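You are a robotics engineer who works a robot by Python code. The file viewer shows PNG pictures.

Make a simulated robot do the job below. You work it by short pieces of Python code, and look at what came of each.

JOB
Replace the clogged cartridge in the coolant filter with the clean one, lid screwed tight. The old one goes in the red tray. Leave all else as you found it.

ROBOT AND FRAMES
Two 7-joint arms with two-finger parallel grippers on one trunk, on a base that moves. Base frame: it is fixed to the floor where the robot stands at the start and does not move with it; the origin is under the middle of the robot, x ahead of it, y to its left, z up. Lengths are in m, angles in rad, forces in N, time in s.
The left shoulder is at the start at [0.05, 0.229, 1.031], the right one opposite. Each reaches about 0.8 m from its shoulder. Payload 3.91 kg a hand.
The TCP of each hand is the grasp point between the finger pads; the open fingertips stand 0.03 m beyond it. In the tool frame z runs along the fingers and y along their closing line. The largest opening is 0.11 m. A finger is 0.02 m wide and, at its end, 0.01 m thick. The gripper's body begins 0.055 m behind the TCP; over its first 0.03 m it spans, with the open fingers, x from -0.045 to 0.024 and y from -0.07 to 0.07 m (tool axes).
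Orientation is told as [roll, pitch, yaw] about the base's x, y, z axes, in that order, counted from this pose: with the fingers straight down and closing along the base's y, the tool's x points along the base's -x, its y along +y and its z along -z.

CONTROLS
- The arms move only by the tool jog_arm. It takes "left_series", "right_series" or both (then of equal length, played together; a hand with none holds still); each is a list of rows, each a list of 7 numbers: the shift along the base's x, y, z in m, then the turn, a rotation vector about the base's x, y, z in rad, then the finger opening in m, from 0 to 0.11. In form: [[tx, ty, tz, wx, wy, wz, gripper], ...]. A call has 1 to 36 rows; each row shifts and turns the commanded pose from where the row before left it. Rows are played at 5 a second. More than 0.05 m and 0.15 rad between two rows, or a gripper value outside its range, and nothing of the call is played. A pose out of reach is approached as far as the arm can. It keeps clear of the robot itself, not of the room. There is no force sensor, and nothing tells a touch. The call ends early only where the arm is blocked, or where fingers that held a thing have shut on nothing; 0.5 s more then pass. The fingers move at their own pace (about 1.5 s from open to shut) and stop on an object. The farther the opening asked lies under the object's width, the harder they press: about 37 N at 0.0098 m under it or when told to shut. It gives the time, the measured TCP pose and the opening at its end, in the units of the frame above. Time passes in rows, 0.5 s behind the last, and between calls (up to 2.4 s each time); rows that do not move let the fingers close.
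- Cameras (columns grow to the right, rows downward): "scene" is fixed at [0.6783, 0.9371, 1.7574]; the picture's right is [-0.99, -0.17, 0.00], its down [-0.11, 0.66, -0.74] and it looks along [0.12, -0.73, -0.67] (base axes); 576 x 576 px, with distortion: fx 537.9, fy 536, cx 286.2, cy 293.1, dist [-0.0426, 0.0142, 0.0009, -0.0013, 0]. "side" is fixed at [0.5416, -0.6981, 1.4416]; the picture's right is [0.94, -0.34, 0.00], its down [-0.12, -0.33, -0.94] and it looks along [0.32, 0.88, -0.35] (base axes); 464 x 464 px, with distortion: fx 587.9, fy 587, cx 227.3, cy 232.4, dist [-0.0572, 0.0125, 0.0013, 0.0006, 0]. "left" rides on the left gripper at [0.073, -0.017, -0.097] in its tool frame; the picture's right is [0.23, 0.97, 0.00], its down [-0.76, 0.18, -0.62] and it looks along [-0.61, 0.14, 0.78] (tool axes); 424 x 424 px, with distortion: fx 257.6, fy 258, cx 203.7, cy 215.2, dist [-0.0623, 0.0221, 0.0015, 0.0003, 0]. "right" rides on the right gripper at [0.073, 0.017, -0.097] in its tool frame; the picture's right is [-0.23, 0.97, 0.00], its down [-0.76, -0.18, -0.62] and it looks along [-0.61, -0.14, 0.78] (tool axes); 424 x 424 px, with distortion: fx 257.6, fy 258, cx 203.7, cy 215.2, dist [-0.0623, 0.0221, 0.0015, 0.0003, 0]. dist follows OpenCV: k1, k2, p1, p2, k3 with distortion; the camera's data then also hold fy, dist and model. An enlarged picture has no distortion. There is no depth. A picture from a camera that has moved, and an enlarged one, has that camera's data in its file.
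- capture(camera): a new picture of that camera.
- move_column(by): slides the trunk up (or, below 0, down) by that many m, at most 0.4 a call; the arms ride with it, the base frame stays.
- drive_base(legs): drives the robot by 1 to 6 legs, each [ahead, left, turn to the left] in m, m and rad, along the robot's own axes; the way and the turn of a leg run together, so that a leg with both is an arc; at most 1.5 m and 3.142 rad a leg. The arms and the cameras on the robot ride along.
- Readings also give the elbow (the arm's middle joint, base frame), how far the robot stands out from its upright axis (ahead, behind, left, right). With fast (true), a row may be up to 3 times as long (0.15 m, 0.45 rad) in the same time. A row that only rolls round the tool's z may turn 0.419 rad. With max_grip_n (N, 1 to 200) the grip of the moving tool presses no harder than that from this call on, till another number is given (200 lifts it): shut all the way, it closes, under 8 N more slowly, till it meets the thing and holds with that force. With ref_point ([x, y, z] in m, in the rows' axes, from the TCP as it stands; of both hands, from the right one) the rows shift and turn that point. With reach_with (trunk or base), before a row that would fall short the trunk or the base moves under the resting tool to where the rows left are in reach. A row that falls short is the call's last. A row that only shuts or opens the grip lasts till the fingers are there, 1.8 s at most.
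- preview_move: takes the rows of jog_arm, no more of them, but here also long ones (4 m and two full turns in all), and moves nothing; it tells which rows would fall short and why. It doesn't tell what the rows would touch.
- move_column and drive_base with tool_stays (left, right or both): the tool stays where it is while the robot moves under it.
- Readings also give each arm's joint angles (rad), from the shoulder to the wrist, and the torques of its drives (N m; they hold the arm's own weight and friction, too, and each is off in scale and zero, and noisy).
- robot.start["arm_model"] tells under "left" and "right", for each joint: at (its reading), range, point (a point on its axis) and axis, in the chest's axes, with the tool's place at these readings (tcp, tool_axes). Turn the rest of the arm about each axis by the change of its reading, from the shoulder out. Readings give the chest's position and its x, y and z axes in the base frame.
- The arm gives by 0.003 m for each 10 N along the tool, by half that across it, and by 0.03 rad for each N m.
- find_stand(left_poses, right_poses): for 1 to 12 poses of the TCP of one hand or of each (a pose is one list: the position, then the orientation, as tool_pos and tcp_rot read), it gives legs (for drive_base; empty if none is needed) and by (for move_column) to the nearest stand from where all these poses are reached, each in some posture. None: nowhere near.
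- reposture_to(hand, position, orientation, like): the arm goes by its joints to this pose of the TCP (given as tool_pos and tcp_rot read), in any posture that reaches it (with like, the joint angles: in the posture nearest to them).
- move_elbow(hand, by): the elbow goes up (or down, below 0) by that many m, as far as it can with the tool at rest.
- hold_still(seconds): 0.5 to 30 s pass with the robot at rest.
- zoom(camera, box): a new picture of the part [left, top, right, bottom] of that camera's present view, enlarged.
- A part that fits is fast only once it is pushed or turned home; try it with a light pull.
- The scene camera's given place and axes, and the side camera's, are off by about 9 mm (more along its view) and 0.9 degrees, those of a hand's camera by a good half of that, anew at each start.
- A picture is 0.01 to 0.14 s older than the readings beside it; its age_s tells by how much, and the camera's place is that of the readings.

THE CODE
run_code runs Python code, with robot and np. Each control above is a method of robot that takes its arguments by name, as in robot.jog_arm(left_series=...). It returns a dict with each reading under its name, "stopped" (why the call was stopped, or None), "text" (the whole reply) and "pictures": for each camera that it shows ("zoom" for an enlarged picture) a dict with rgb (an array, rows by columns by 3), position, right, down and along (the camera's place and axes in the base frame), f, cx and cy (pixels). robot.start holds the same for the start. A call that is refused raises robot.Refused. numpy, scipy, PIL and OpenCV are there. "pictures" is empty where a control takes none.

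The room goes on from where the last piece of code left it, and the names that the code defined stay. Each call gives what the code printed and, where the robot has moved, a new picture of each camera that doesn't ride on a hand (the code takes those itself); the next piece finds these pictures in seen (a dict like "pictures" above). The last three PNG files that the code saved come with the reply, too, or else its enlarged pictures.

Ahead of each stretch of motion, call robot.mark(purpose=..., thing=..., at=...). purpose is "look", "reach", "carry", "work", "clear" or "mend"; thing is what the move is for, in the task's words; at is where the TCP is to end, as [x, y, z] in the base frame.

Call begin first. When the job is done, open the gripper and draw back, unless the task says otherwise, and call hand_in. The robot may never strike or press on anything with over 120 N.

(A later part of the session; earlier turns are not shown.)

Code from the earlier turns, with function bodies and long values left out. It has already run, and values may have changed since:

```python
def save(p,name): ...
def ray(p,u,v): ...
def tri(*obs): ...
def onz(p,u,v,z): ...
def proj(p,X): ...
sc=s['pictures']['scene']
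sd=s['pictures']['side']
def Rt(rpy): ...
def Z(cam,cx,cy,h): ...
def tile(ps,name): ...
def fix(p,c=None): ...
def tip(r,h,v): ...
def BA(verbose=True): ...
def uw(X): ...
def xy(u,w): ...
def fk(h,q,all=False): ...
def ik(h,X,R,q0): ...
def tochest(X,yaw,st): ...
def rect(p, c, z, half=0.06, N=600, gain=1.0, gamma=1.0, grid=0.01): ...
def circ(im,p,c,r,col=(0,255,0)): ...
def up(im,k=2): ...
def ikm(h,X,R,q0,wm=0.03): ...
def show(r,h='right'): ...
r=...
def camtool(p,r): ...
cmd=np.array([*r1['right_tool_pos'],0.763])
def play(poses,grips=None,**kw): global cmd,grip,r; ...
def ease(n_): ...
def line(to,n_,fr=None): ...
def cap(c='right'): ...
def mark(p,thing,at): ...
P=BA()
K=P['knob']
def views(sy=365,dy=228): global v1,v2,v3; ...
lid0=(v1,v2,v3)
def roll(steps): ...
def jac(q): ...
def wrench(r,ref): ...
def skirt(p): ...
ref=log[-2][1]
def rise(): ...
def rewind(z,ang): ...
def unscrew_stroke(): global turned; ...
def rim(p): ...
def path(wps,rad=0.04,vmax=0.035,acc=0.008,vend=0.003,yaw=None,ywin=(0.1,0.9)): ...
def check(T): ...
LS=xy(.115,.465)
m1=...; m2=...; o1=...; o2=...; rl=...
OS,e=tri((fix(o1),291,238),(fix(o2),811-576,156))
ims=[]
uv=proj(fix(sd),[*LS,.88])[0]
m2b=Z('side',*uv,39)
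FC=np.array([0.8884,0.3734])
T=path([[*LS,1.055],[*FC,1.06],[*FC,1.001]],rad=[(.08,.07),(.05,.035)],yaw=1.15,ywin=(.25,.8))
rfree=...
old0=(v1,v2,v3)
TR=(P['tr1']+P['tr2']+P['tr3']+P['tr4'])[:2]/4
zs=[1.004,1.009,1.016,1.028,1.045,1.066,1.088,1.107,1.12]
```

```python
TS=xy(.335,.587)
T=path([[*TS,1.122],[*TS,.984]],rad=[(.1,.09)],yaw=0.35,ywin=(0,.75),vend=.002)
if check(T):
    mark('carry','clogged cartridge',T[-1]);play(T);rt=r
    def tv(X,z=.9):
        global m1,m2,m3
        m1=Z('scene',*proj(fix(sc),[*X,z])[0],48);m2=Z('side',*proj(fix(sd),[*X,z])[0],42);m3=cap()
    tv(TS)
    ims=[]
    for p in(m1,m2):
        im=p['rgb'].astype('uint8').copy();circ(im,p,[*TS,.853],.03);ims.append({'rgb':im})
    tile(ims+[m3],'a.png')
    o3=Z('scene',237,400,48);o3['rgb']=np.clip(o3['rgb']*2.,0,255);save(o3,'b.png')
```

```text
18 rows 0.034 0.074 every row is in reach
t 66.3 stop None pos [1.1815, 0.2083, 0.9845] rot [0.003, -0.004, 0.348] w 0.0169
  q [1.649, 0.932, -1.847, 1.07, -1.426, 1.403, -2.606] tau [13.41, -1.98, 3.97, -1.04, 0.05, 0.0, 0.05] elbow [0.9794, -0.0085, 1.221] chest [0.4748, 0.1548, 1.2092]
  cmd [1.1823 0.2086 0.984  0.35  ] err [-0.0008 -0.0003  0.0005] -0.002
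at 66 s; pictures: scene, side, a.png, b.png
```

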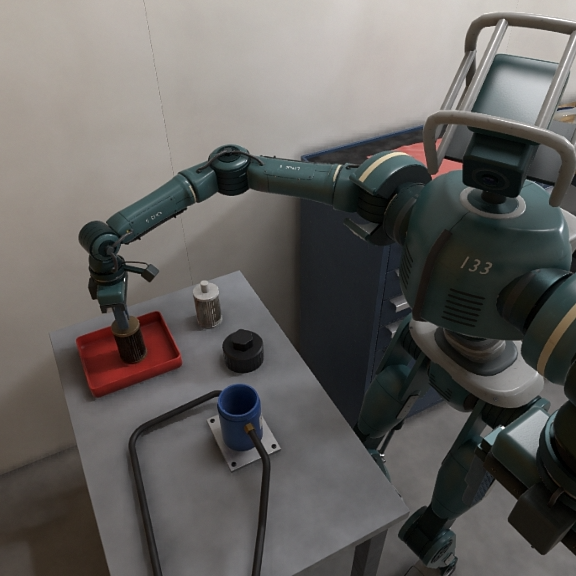

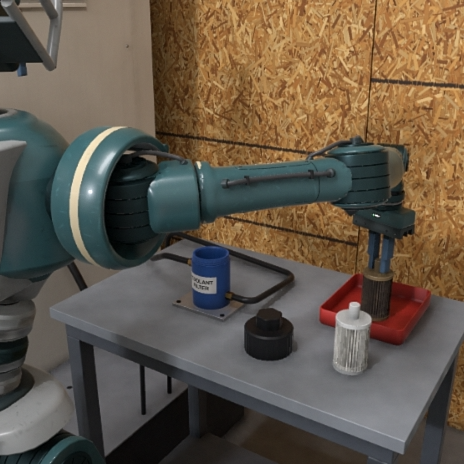

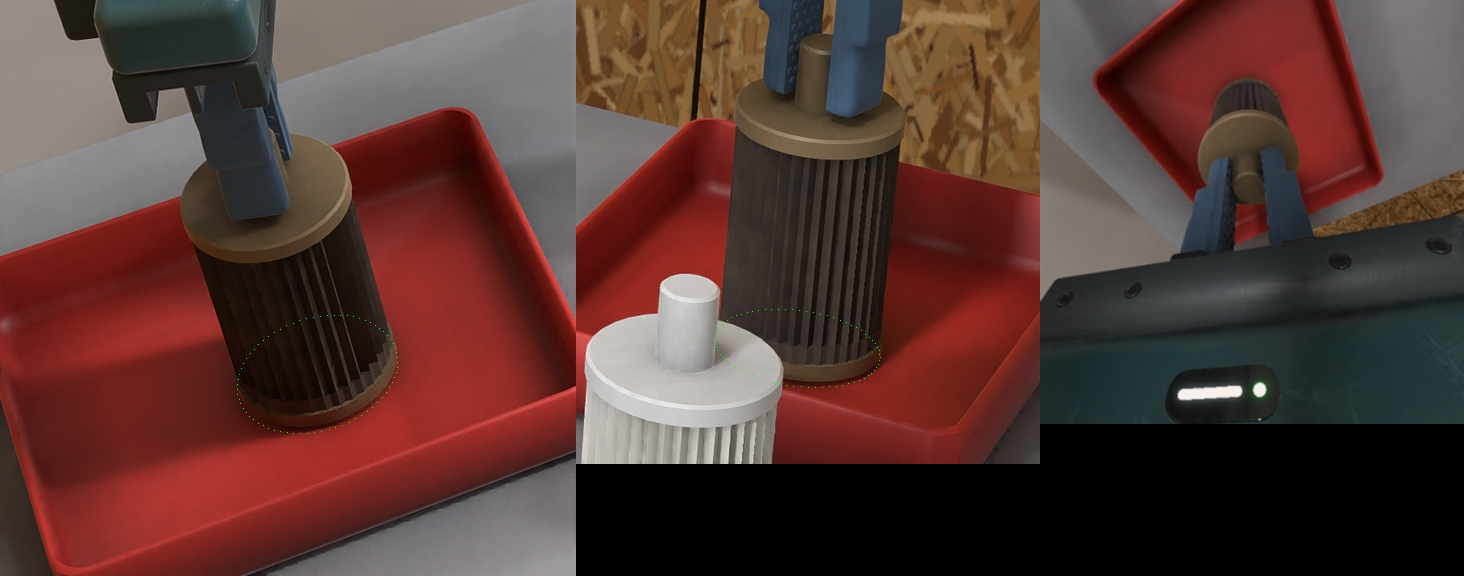

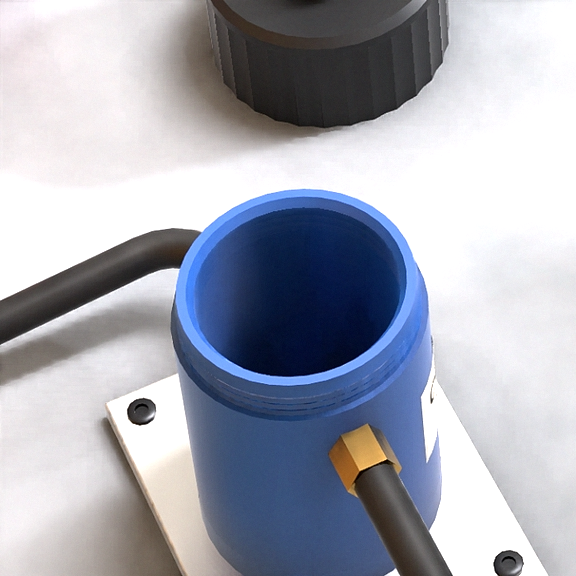

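```python
play([[*TS,.982,.35]]);print(wrench(r,rt))
mark('clear','clogged cartridge',cmd);play([cmd],.048)
S=P['stem'];CS=S[:2]+[.001,0]
T=path([[*TS,1.042],[*CS,1.042],[*CS,.981]],rad=[(.033,.05),(.05,.035)],yaw=0.35,vend=.004)
if check(T):
    mark('reach','clean cartridge',T[-1]);play(T);rc=r
    tv(CS,.96);k4=Z('right',207,160,70)
    tile([m1,m2,m3],'a.png')
    tile([k4,{'rgb':rect(k4,r['right_tool_pos'],.947,half=.04)}],'b.png')
```

```text
t 66.7 stop None pos [1.1814, 0.2084, 0.9845] rot [0.003, -0.004, 0.348] w 0.0169
  q [1.649, 0.93, -1.847, 1.068, -1.426, 1.403, -2.606] tau [10.74, -1.99, 3.5, -0.86, 0.12, -0.34, -0.03] elbow [0.9775, -0.0096, 1.2203] chest [0.4742, 0.1534, 1.2106]
  cmd [1.1823 0.2086 0.982  0.35  ] err [-0.0009 -0.0002  0.0025] -0.002
[ 1.01  0.54 -5.47  0.23  0.04  0.08]
t 67.5 stop None pos [1.1817, 0.2073, 0.9815] rot [0.003, -0.004, 0.348] w 0.0477
  q [1.644, 0.93, -1.847, 1.072, -1.428, 1.398, -2.604] tau [13.94, -0.35, 4.96, -1.25, 0.02, -0.14, 0.07] elbow [0.9775, -0.0095, 1.2189] chest [0.4747, 0.154, 1.2108]
  cmd [1.1823 0.2086 0.982  0.35  ] err [-0.0006 -0.0013 -0.0005] -0.002
13 rows 0.035 0.0 every row is in reach
t 70.4 stop None pos [1.0428, 0.0678, 0.9805] rot [-0.001, -0.001, 0.348] w 0.0477
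  q [1.775, 1.592, -1.901, 1.943, -1.621, 1.454, -2.372] tau [5.03, -3.14, 5.31, 0.09, -0.14, -0.15, 0.11] elbow [0.8942, -0.1919, 1.2075] chest [0.4746, 0.1537, 1.2087]
  cmd [1.0432 0.0693 0.981  0.35  ] err [-0.0004 -0.0015 -0.0005] -0.002
at 70 s; pictures: scene, side, a.png, b.png
```

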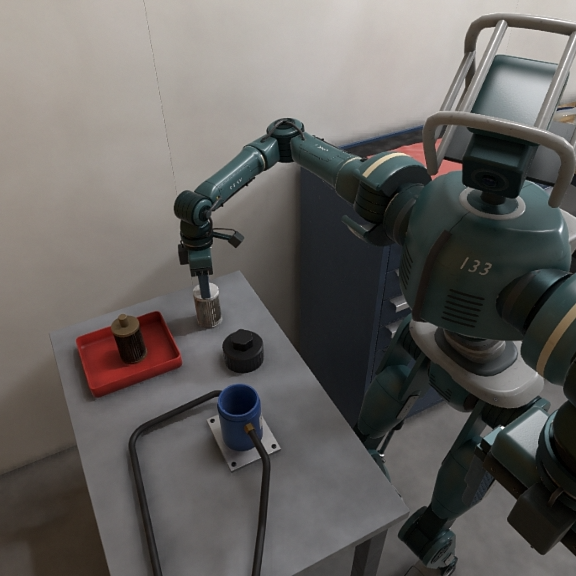

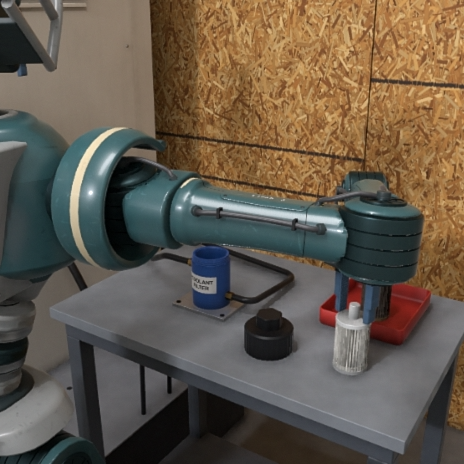

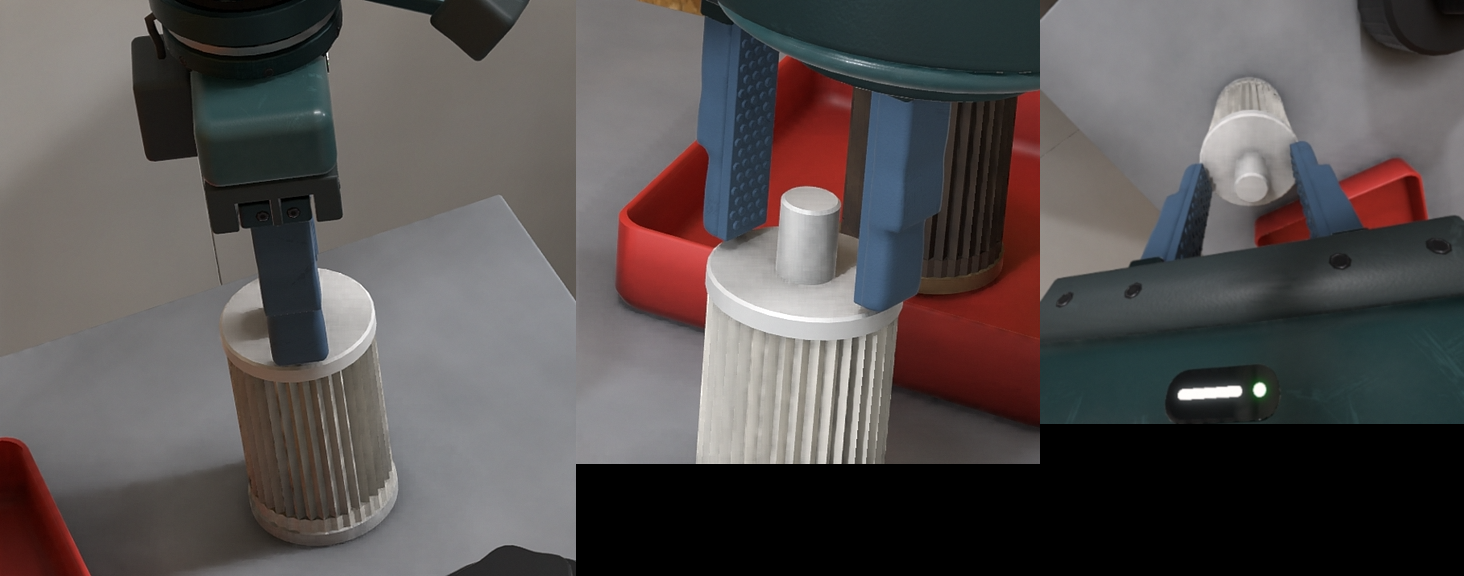

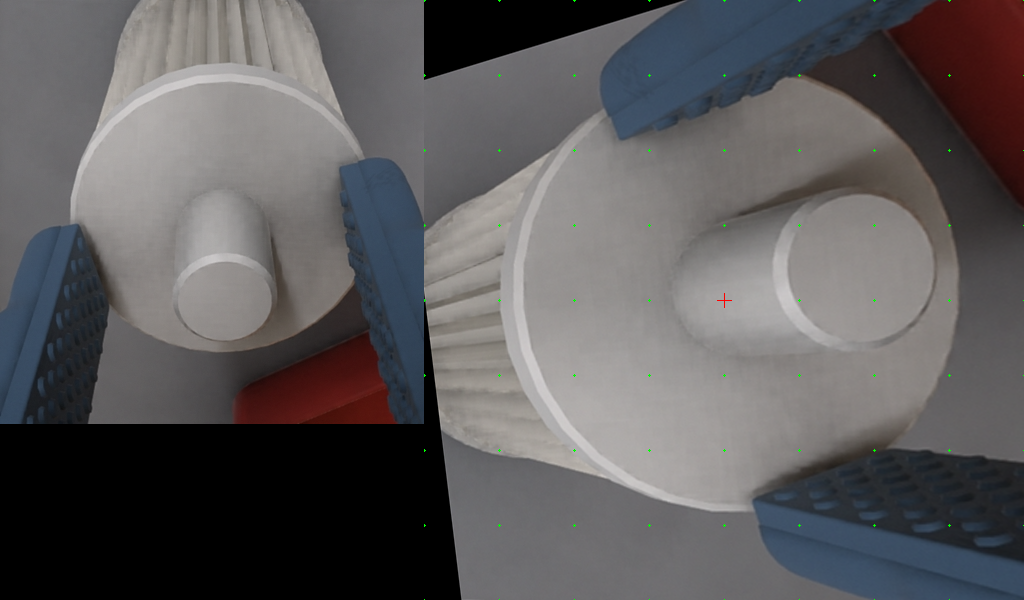

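```python
play([cmd],0.0)
if abs(r['right_width']-.017)<.002:
    T=path([[*CS,1.128],[*FC,1.128],[*FC,1.108]],rad=[(.08,.08),(.03,.015)],yaw=1.15,ywin=(.15,.85))
    if check(T):
        mark('carry','clean cartridge',[*FC,1.0]);play(T);rn=r
views(375,225);new1=(v1,v2,v3)
ims=[]
for p in(v1,v2):
    im=p['rgb'].astype('uint8').copy();circ(im,p,[.8879,.3733,.977],.03,(255,0,0));circ(im,p,[.8879,.3733,1.074],.03,(255,0,0));ims.append({'rgb':im})
tile(ims+[v3],'a.png')
```

```text
t 71.4 stop None pos [1.0427, 0.068, 0.9805] rot [-0.001, -0.003, 0.348] w 0.0165
  q [1.775, 1.592, -1.901, 1.943, -1.621, 1.454, -2.372] tau [6.01, -3.44, 5.59, -0.25, -0.02, 0.03, 0.03] elbow [0.8942, -0.1919, 1.2075] chest [0.4745, 0.1537, 1.2087]
  cmd [1.0432 0.0693 0.981  0.35  ] err [-0.0005 -0.0013 -0.0005] -0.002
19 rows 0.034 0.075 every row is in reach
t 75.6 stop None pos [0.8863, 0.3729, 1.1084] rot [0.0, 0.0, 1.143] w 0.0165
  q [1.888, 0.607, -1.703, 1.754, -1.306, 1.574, -2.393] tau [13.17, 0.01, 6.0, -2.2, 0.02, -0.09, 0.01] elbow [0.9619, 0.0811, 1.2879] chest [0.4746, 0.1541, 1.2099]
  cmd [0.8884 0.3734 1.108  1.15  ] err [-0.0021 -0.0005  0.0004] -0.007
at 76 s; pictures: scene, side, a.png
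```

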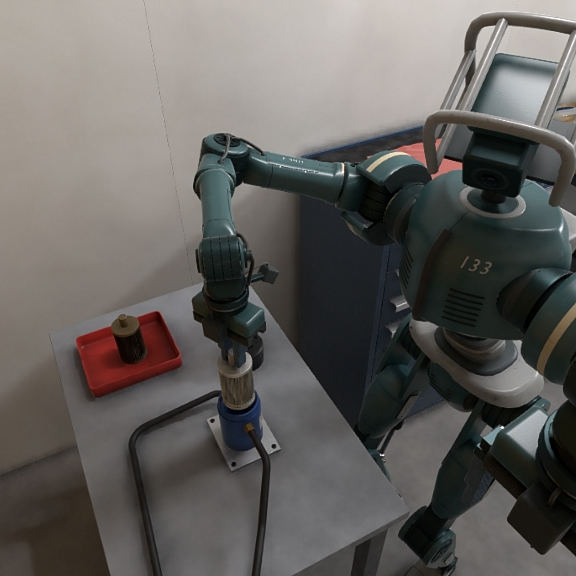

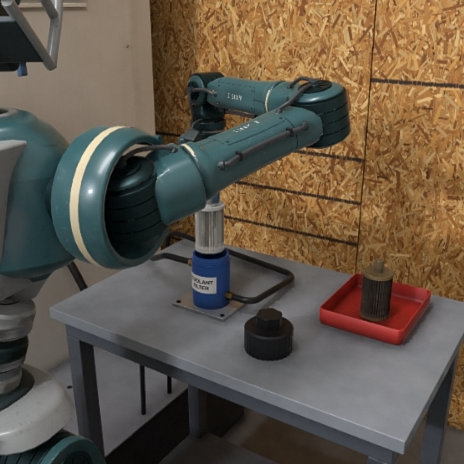

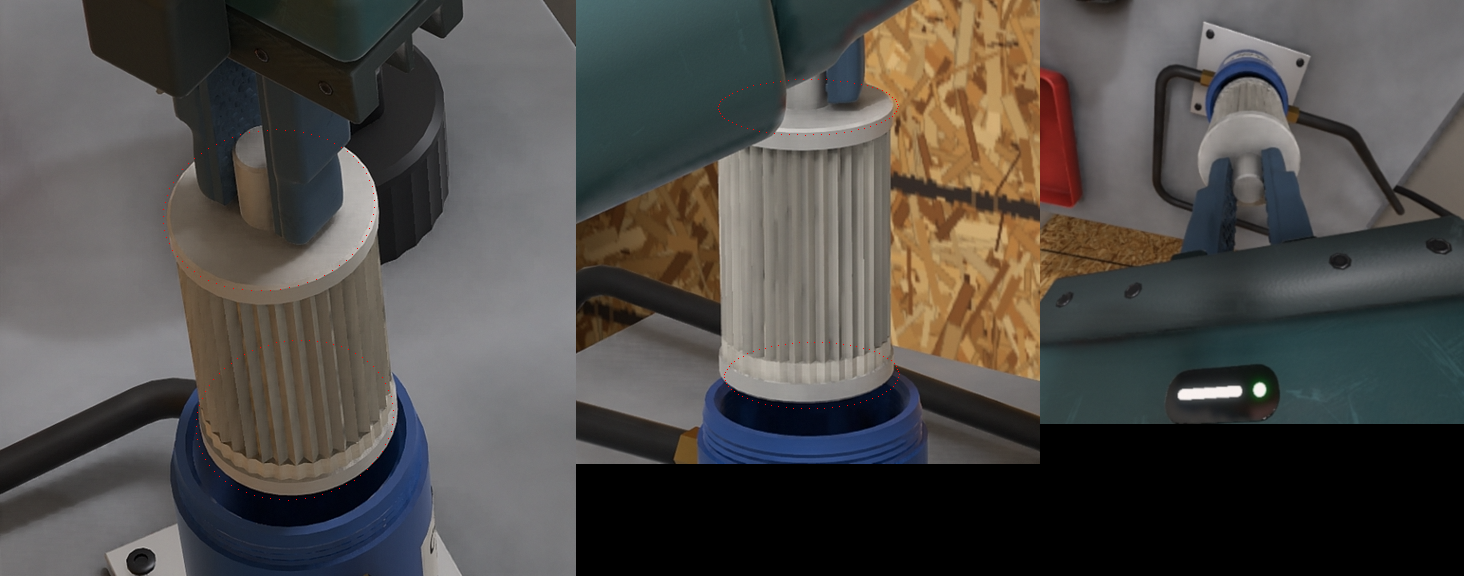

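```python
FI=FC+[.0013,-.0001]
zs=[1.104,1.098,1.09,1.078,1.062,1.045,1.03,1.018,1.01,1.005,1.001,0.998]
play([[*FI,z,1.15] for z in zs]);print(wrench(r,rfree))
views(390,245);tile(list(old0),'b.png')
```

```text
t 78.5 stop None pos [0.889, 0.3734, 0.9996] rot [-0.002, 0.0, 1.143] w 0.0165
  q [1.714, 0.606, -1.82, 1.785, -1.491, 1.384, -2.363] tau [11.8, -1.16, 4.65, -0.8, -0.16, -0.19, 0.09] elbow [0.9696, 0.0904, 1.2425] chest [0.4744, 0.1538, 1.2101]
  cmd [0.8897 0.3733 0.998  1.15  ] err [-0.0007  0.0001  0.0016] -0.007
[-1.07  0.67 -4.49  0.07 -0.23 -0.07]
at 78 s; pictures: scene, side, a.png, b.png
```

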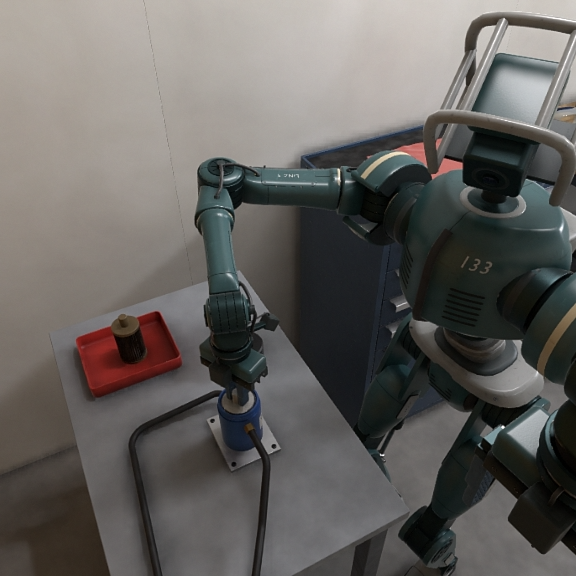

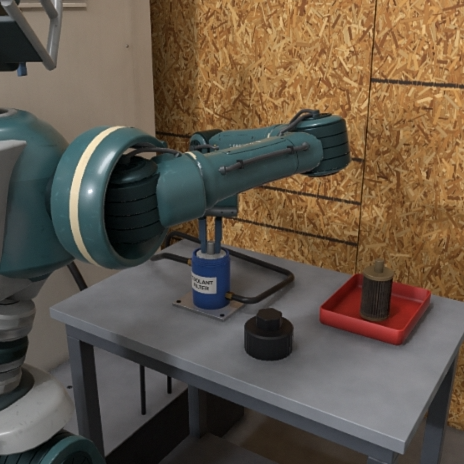

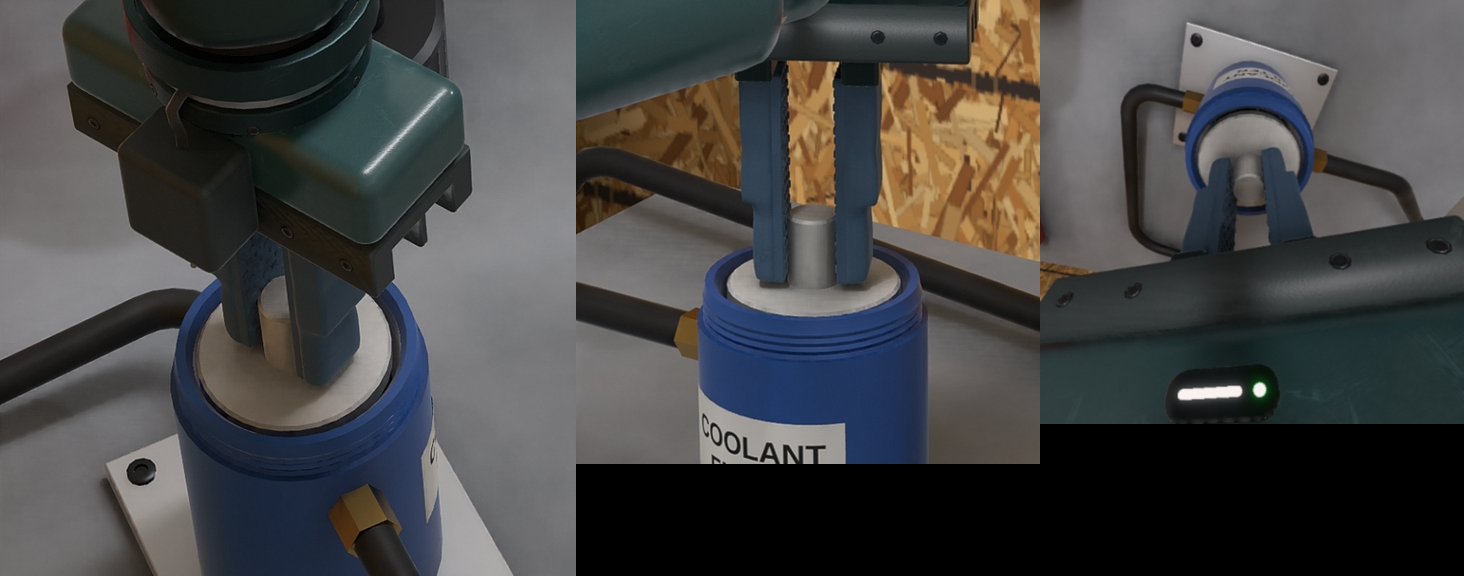

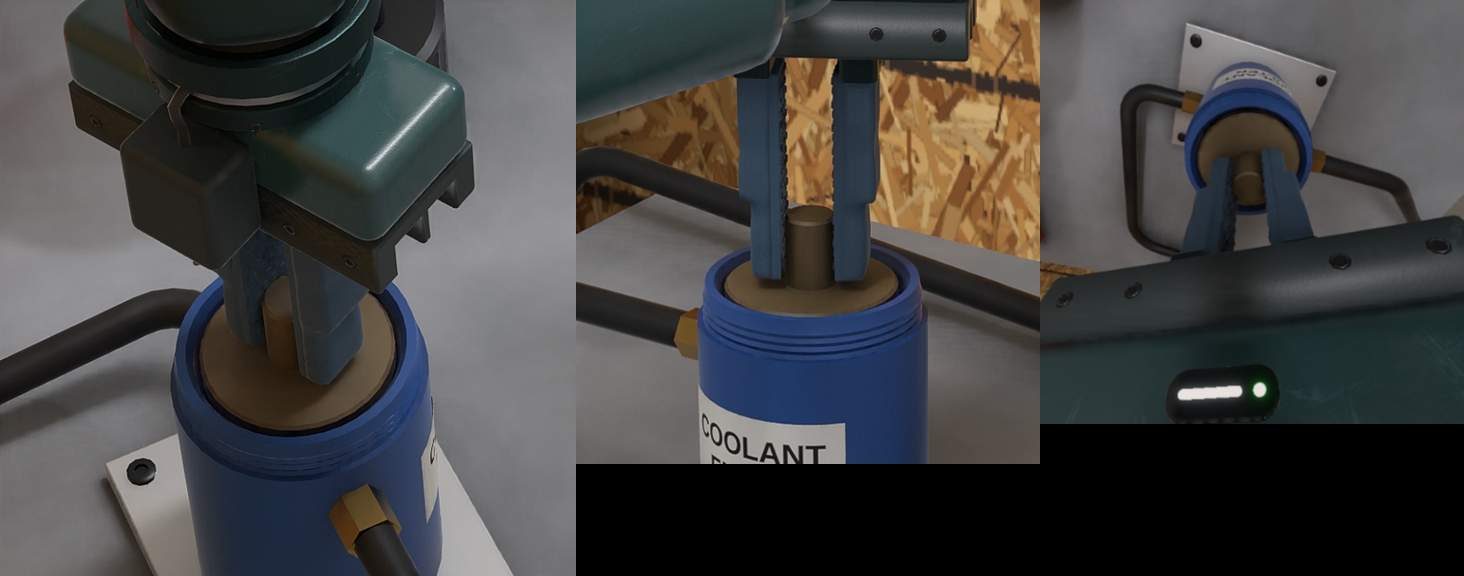

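```python
mark('clear','clean cartridge',[*FI,1.0]);play([[*FI,1.0,1.15]]*2,[0,.04])
T=path([[*FI,1.06],[*LS,1.055],[*LS,.930]],rad=[(.035,.05),(.07,.075)],yaw=0.9,ywin=(.2,.75))
if check(T):
    mark('reach','filter lid',T[-1]);N=len(T)
    play(T,[.04]*2+[.07]*(N-2));rl2=r
tv(LS,.89);tile([m1,m2,m3],'a.png')
o4=Z('scene',237,400,48);o5=Z('side',210,255,39);tile([o4,o5,o2],'b.png')
```

```text
t 79.4 stop None pos [0.8889, 0.3735, 0.9992] rot [-0.001, 0.0, 1.151] w 0.0399
  q [1.714, 0.606, -1.82, 1.787, -1.492, 1.384, -2.37] tau [13.25, 0.22, 5.7, -1.36, 0.05, -0.06, 0.06] elbow [0.9696, 0.0904, 1.2425] chest [0.4747, 0.1541, 1.21]
  cmd [0.8897 0.3733 1.     1.15  ] err [-0.0008  0.0002 -0.0008] 0.001
15 rows 0.035 0.038 every row is in reach
t 82.8 stop None pos [0.9328, 0.173, 0.9287] rot [-0.003, 0.001, 0.9] w 0.0695
  q [1.642, 1.276, -1.988, 2.189, -1.766, 1.278, -2.342] tau [7.63, -1.5, 5.36, 0.62, 0.07, -0.06, -0.01] elbow [0.9496, -0.1098, 1.2106] chest [0.4747, 0.1541, 1.2096]
  cmd [0.9332 0.1735 0.93   0.9   ] err [-0.0004 -0.0005 -0.0013] 0.0
at 83 s; pictures: scene, side, a.png, b.png
```

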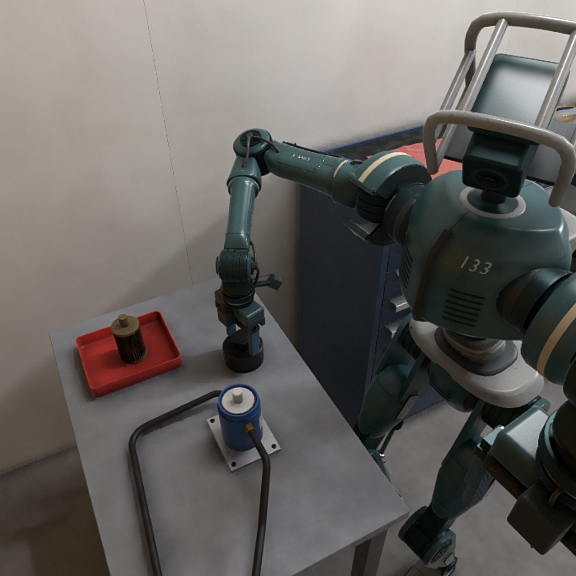

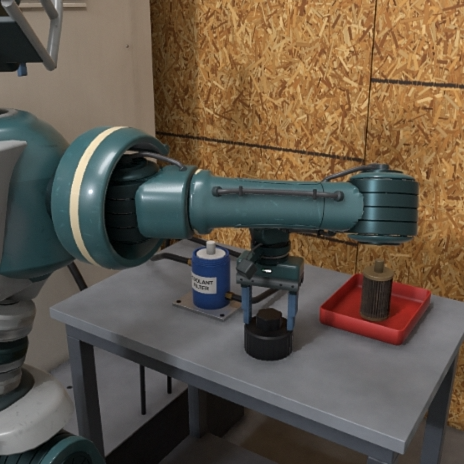

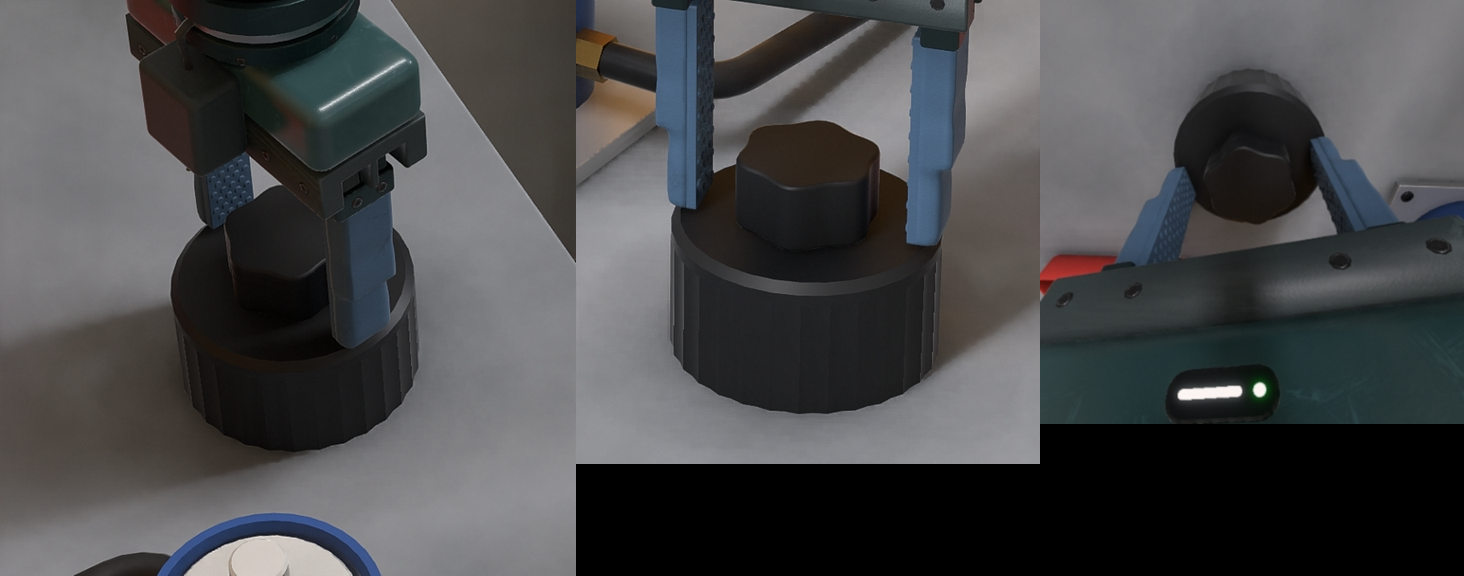

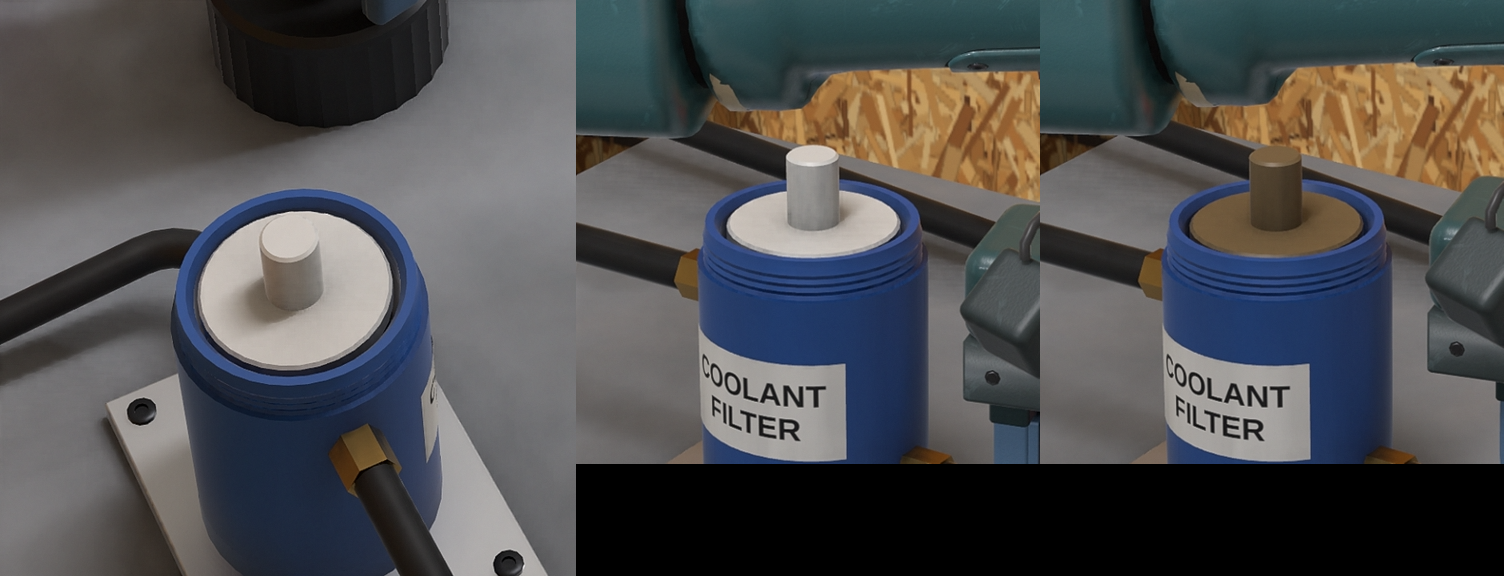

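```python
play([cmd],0.0)
FL=np.array([.8889,.3734])
if abs(r['right_width']-.0435)<.002:
    T=path([[*LS,1.112],[*FL,1.116],[*FL,1.055]],rad=[(.07,.06),(.05,.03)],yaw=1.66,ywin=(.15,.8))
    if check(T):
        mark('carry','filter lid',[*FL,1.043]);play(T);rl3=r
views(380,236)
ims=[]
for p in(v1,v2):
    im=p['rgb'].astype('uint8').copy();circ(im,p,[.8879,.3733,.9755],.0455);circ(im,p,[.8879,.3733,1.0175],.045);ims.append({'rgb':im})
tile(ims+[v3],'a.png')
ims=[]
for p in lid0[:2]:
    im=p['rgb'].astype('uint8').copy();circ(im,p,[.8879,.3733,.9545],.0455);circ(im,p,[.8879,.3733,.9965],.045);ims.append({'rgb':im})
tile(ims+[lid0[2]],'b.png')
```

```text
t 84.0 stop None pos [0.9327, 0.1731, 0.9288] rot [-0.003, 0.001, 0.9] w 0.0432
  q [1.641, 1.276, -1.988, 2.187, -1.765, 1.278, -2.342] tau [7.84, -0.83, 4.73, 0.58, 0.06, 0.09, 0.0] elbow [0.9496, -0.1098, 1.2106] chest [0.4747, 0.1541, 1.2096]
  cmd [0.9332 0.1735 0.93   0.9   ] err [-0.0005 -0.0004 -0.0012] 0.0
17 rows 0.034 0.086 every row is in reach
t 87.8 stop None pos [0.8898, 0.3755, 1.0544] rot [-0.002, 0.002, 1.66] w 0.0431
  q [1.782, 0.614, -1.731, 1.778, -1.41, 1.501, -2.892] tau [13.94, -0.57, 6.04, -2.07, 0.05, -0.01, 0.03] elbow [0.9688, 0.0854, 1.2654] chest [0.4748, 0.1541, 1.2097]
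  cmd [0.8889 0.3734 1.055  1.66  ] err [ 0.0009  0.0021 -0.0006] 0.0
at 88 s; pictures: scene, side, a.png, b.png
```

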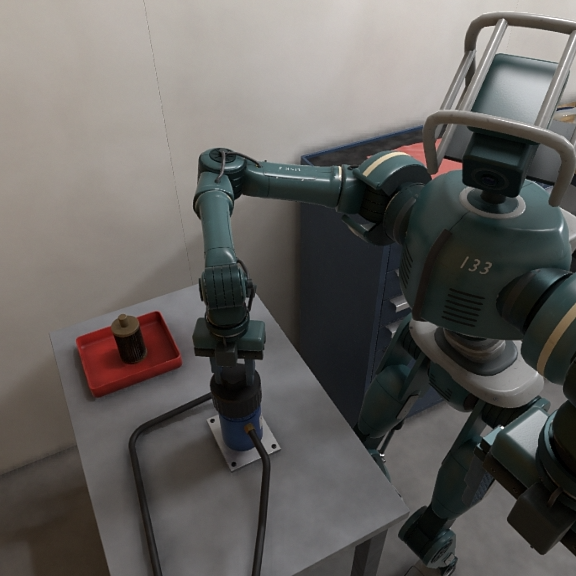

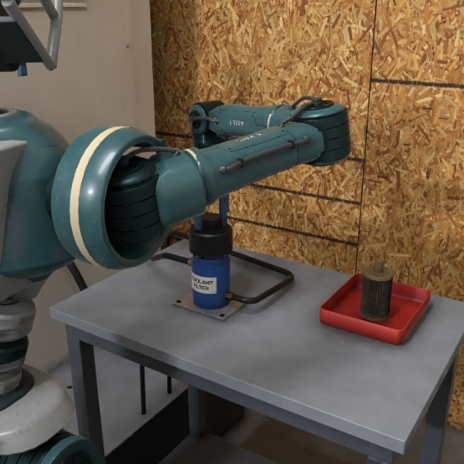

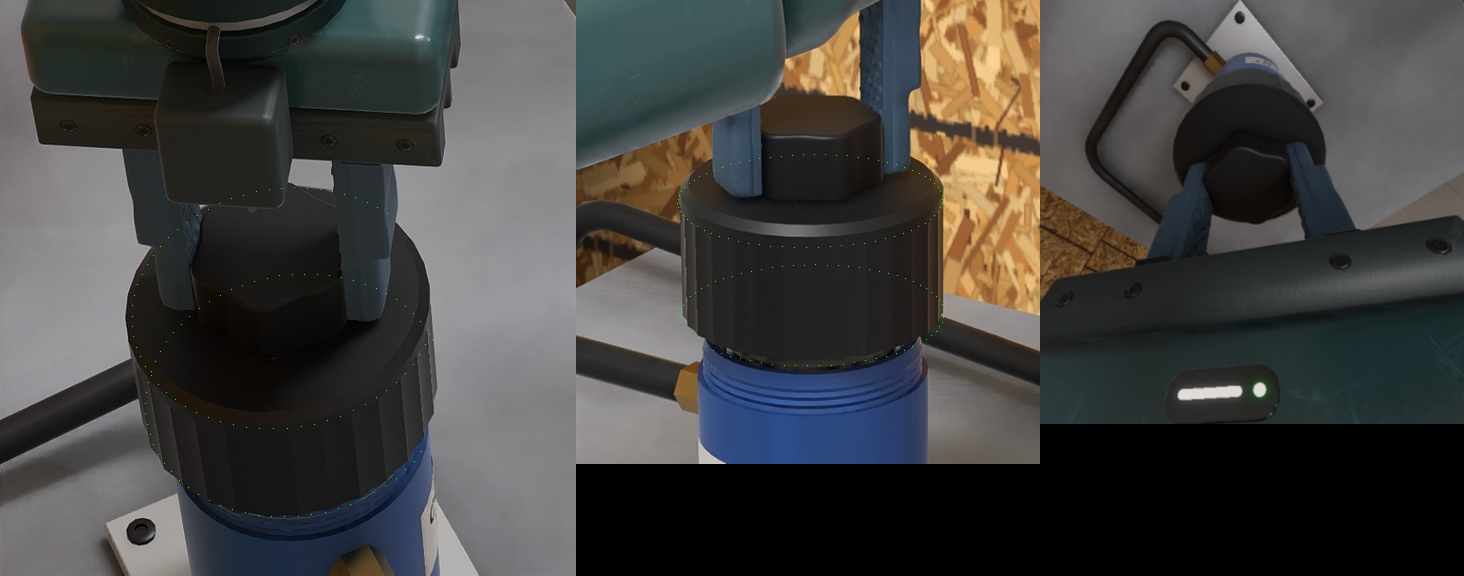

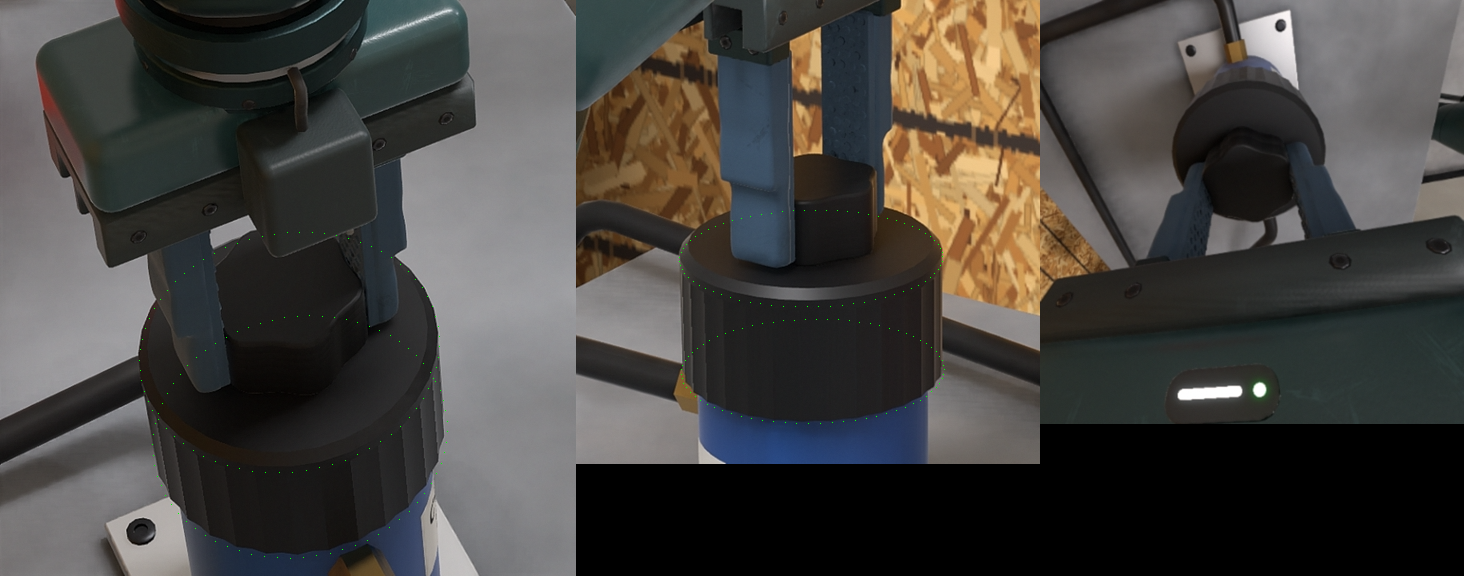

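```python
FL=np.array([.888,.3722])
play([[*FL,z,1.66] for z in(1.052,1.049,1.046,1.043,1.040)]);print(wrench(r,rl3),rise())
views(380,236)
```

```text
t 89.2 stop None pos [0.8881, 0.3727, 1.0415] rot [-0.003, -0.003, 1.658] w 0.0431
  q [1.773, 0.62, -1.759, 1.794, -1.428, 1.468, -2.885] tau [10.27, -1.1, 3.48, -1.26, 0.14, 0.29, 0.07] elbow [0.9703, 0.0853, 1.2596] chest [0.4744, 0.1542, 1.2095]
  cmd [0.888  0.3722 1.04   1.66  ] err [0.0001 0.0005 0.0015] -0.002
[-1.37 -0.39 -8.25 -0.23 -0.28 -0.04] 8.636390172119539
at 89 s; pictures: scene, side, a.png
```

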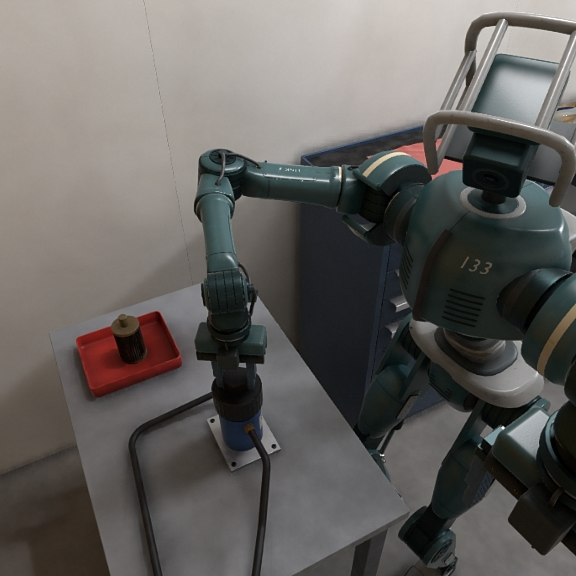

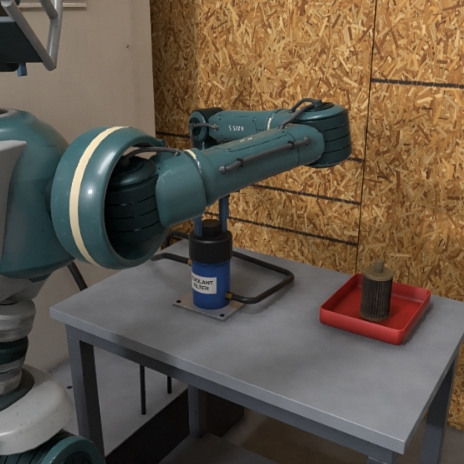

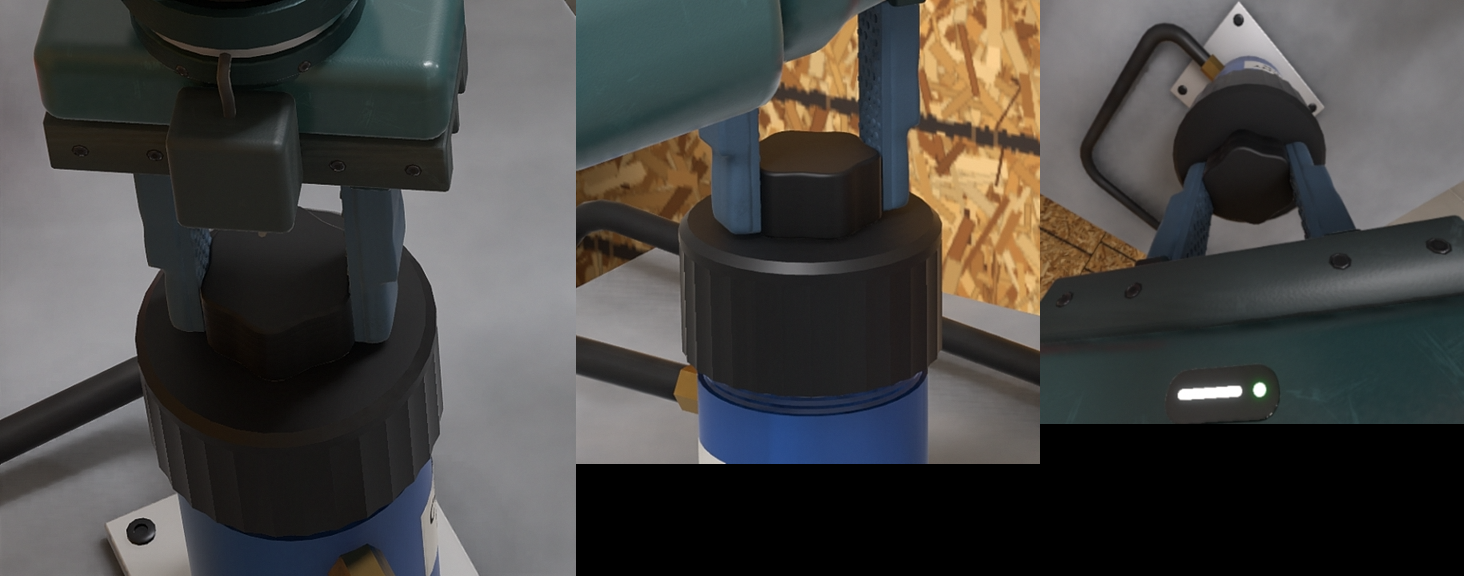

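```python
def cw(ang,z0,z1,xy_=None):
    m=max(0,int(np.ceil((ang-.84)/.4)));mid=np.array([.28]+[.4]*m+[.28]);mid*=(ang-.28)/mid.sum()
    T=roll(-np.r_[.14,mid,.14]);T[:,2]=z0;T[-1,2]=z1
    if xy_ is not None:T[:,:2]=xy_
    return T
T=cw(5.86,1.0388,1.0388,[.8883,.3728])
if check(T):
    mark('work','filter lid',T[-1]);play(T);print(wrench(r,ref),rise())
views(380,236)
```

```text
17 rows 0.001 0.388 every row is in reach
t 93.0 stop None pos [0.8877, 0.3735, 1.0392] rot [-0.004, -0.001, 2.084] w 0.0431
  q [2.073, 0.513, -2.159, 1.794, -1.192, 1.183, 2.901] tau [12.42, -1.88, 4.68, -1.5, 0.61, -0.16, 0.09] elbow [0.9437, 0.0925, 1.3392] chest [0.4748, 0.1541, 1.2101]
  cmd [ 0.8883  0.3728  1.0388 -4.2   ] err [-0.0006  0.0007  0.0004] 0.001
[-6.52 -1.35 -0.16  0.19 -0.56 -0.1 ] 5.850662379642271
at 93 s; pictures: scene, side, a.png
```

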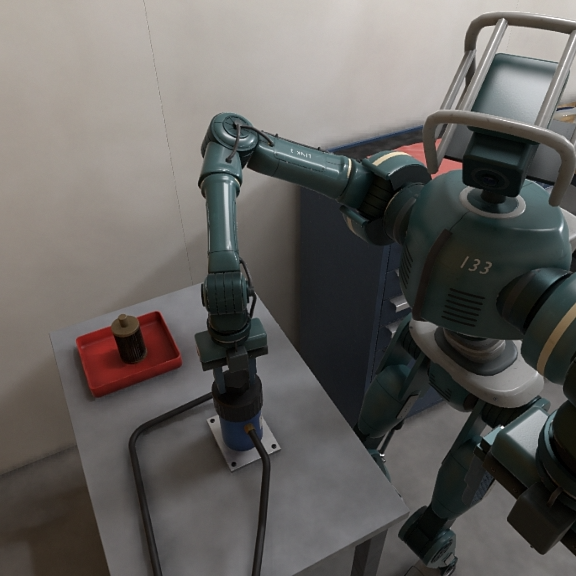

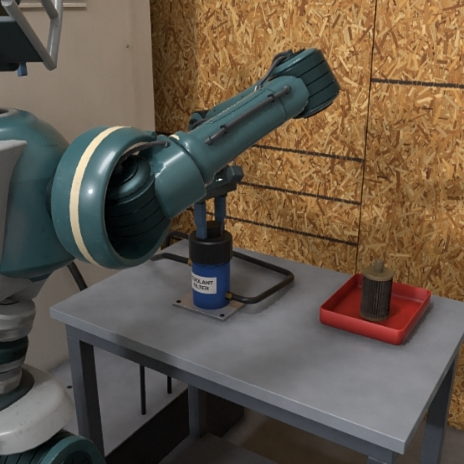

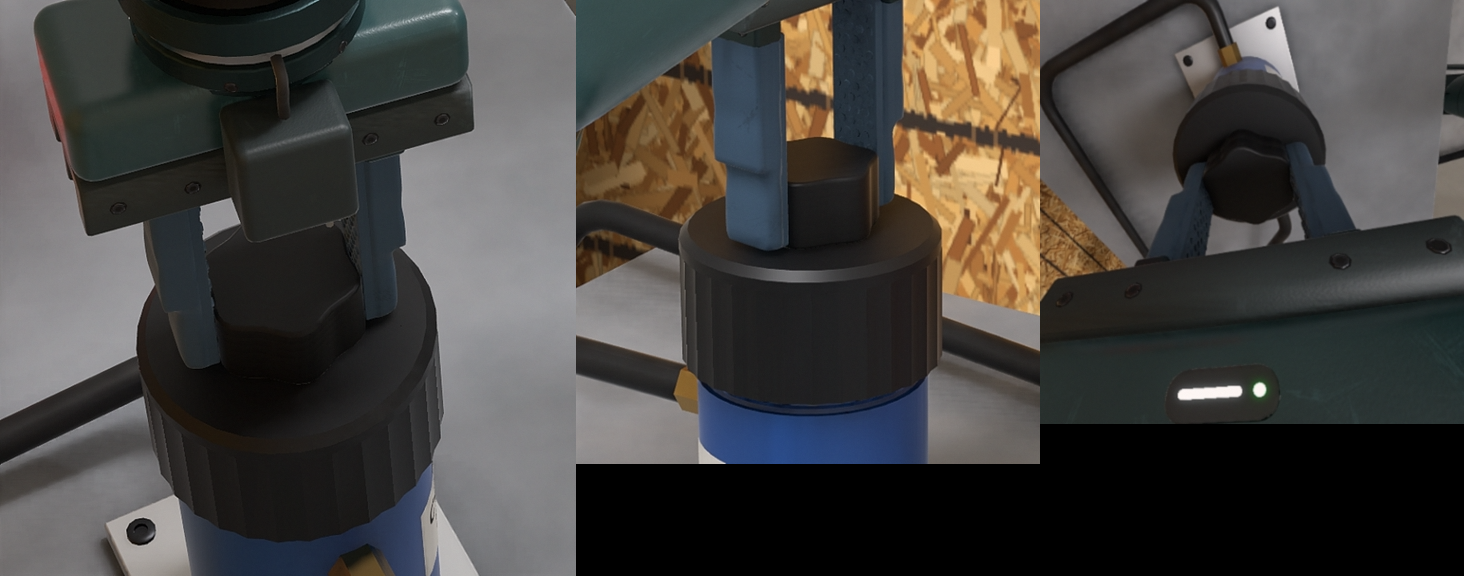

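```python
for k in range(2):
    ri=rise();z=1.0335+ri/1000
    mark('reach','filter lid',[*cmd[:2],z]);rewind(cmd[2],5*np.pi/3)
    if r['stopped'] or abs(r['right_width']-.0433)>.002:break
    T=cw(5*np.pi/3,cmd[2]-.0015,cmd[2]-.0025)
    mark('work','filter lid',T[-1]);play(T);print(wrench(r,ref),'rise',rise())
    if r['stopped']:break
views(380,236)
```

```text
t 97.7 stop None pos [0.8862, 0.3721, 1.0384] rot [-0.002, 0.001, 1.035] w 0.0442
  q [1.789, 0.613, -1.789, 1.794, -1.417, 1.447, -2.26] tau [13.46, -0.96, 5.78, -1.26, -0.01, -0.02, 0.02] elbow [0.9689, 0.084, 1.2645] chest [0.4755, 0.1541, 1.21]
  cmd [0.8883 0.3728 1.0388 1.036 ] err [-0.0021 -0.0007 -0.0004] -0.001
t 101.1 stop None pos [0.888, 0.3718, 1.0355] rot [-0.001, 0.0, 2.075] w 0.0442
  q [2.056, 0.515, -2.147, 1.792, -1.208, 1.192, 2.913] tau [13.2, -2.13, 5.72, -1.55, 0.53, -0.69, 0.16] elbow [0.9456, 0.0968, 1.334] chest [0.4756, 0.1541, 1.2112]
  cmd [ 0.8883  0.3728  1.0363 -4.2   ] err [-0.0003 -0.001  -0.0008] -0.008
[-8.03 -0.94  1.02  0.65 -0.81 -0.17] rise 3.3447523523567364
t 105.8 stop None pos [0.8873, 0.3713, 1.0352] rot [0.002, 0.0, 1.032] w 0.0442
  q [1.78, 0.614, -1.787, 1.794, -1.422, 1.442, -2.258] tau [13.4, -1.77, 5.56, -1.01, 0.67, -0.23, 0.04] elbow [0.9687, 0.0873, 1.2613] chest [0.4756, 0.1545, 1.2109]
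  cmd [0.8883 0.3728 1.0363 1.036 ] err [-0.001  -0.0015 -0.0011] -0.004
t 109.2 stop None pos [0.8883, 0.3718, 1.0333] rot [0.002, 0.0, 2.076] w 0.0442
  q [2.047, 0.517, -2.143, 1.792, -1.211, 1.19, 2.913] tau [13.49, -1.47, 5.62, -1.31, 0.76, -0.27, 0.09] elbow [0.9456, 0.0982, 1.3278] chest [0.4753, 0.1536, 1.2104]
  cmd [ 0.8883  0.3728  1.0338 -4.2   ] err [ 0.     -0.001  -0.0005] -0.007
[-7.47 -3.75  2.94  0.7  -0.55 -0.1 ] rise 0.9135126233637606
at 109 s; pictures: scene, side, a.png
```

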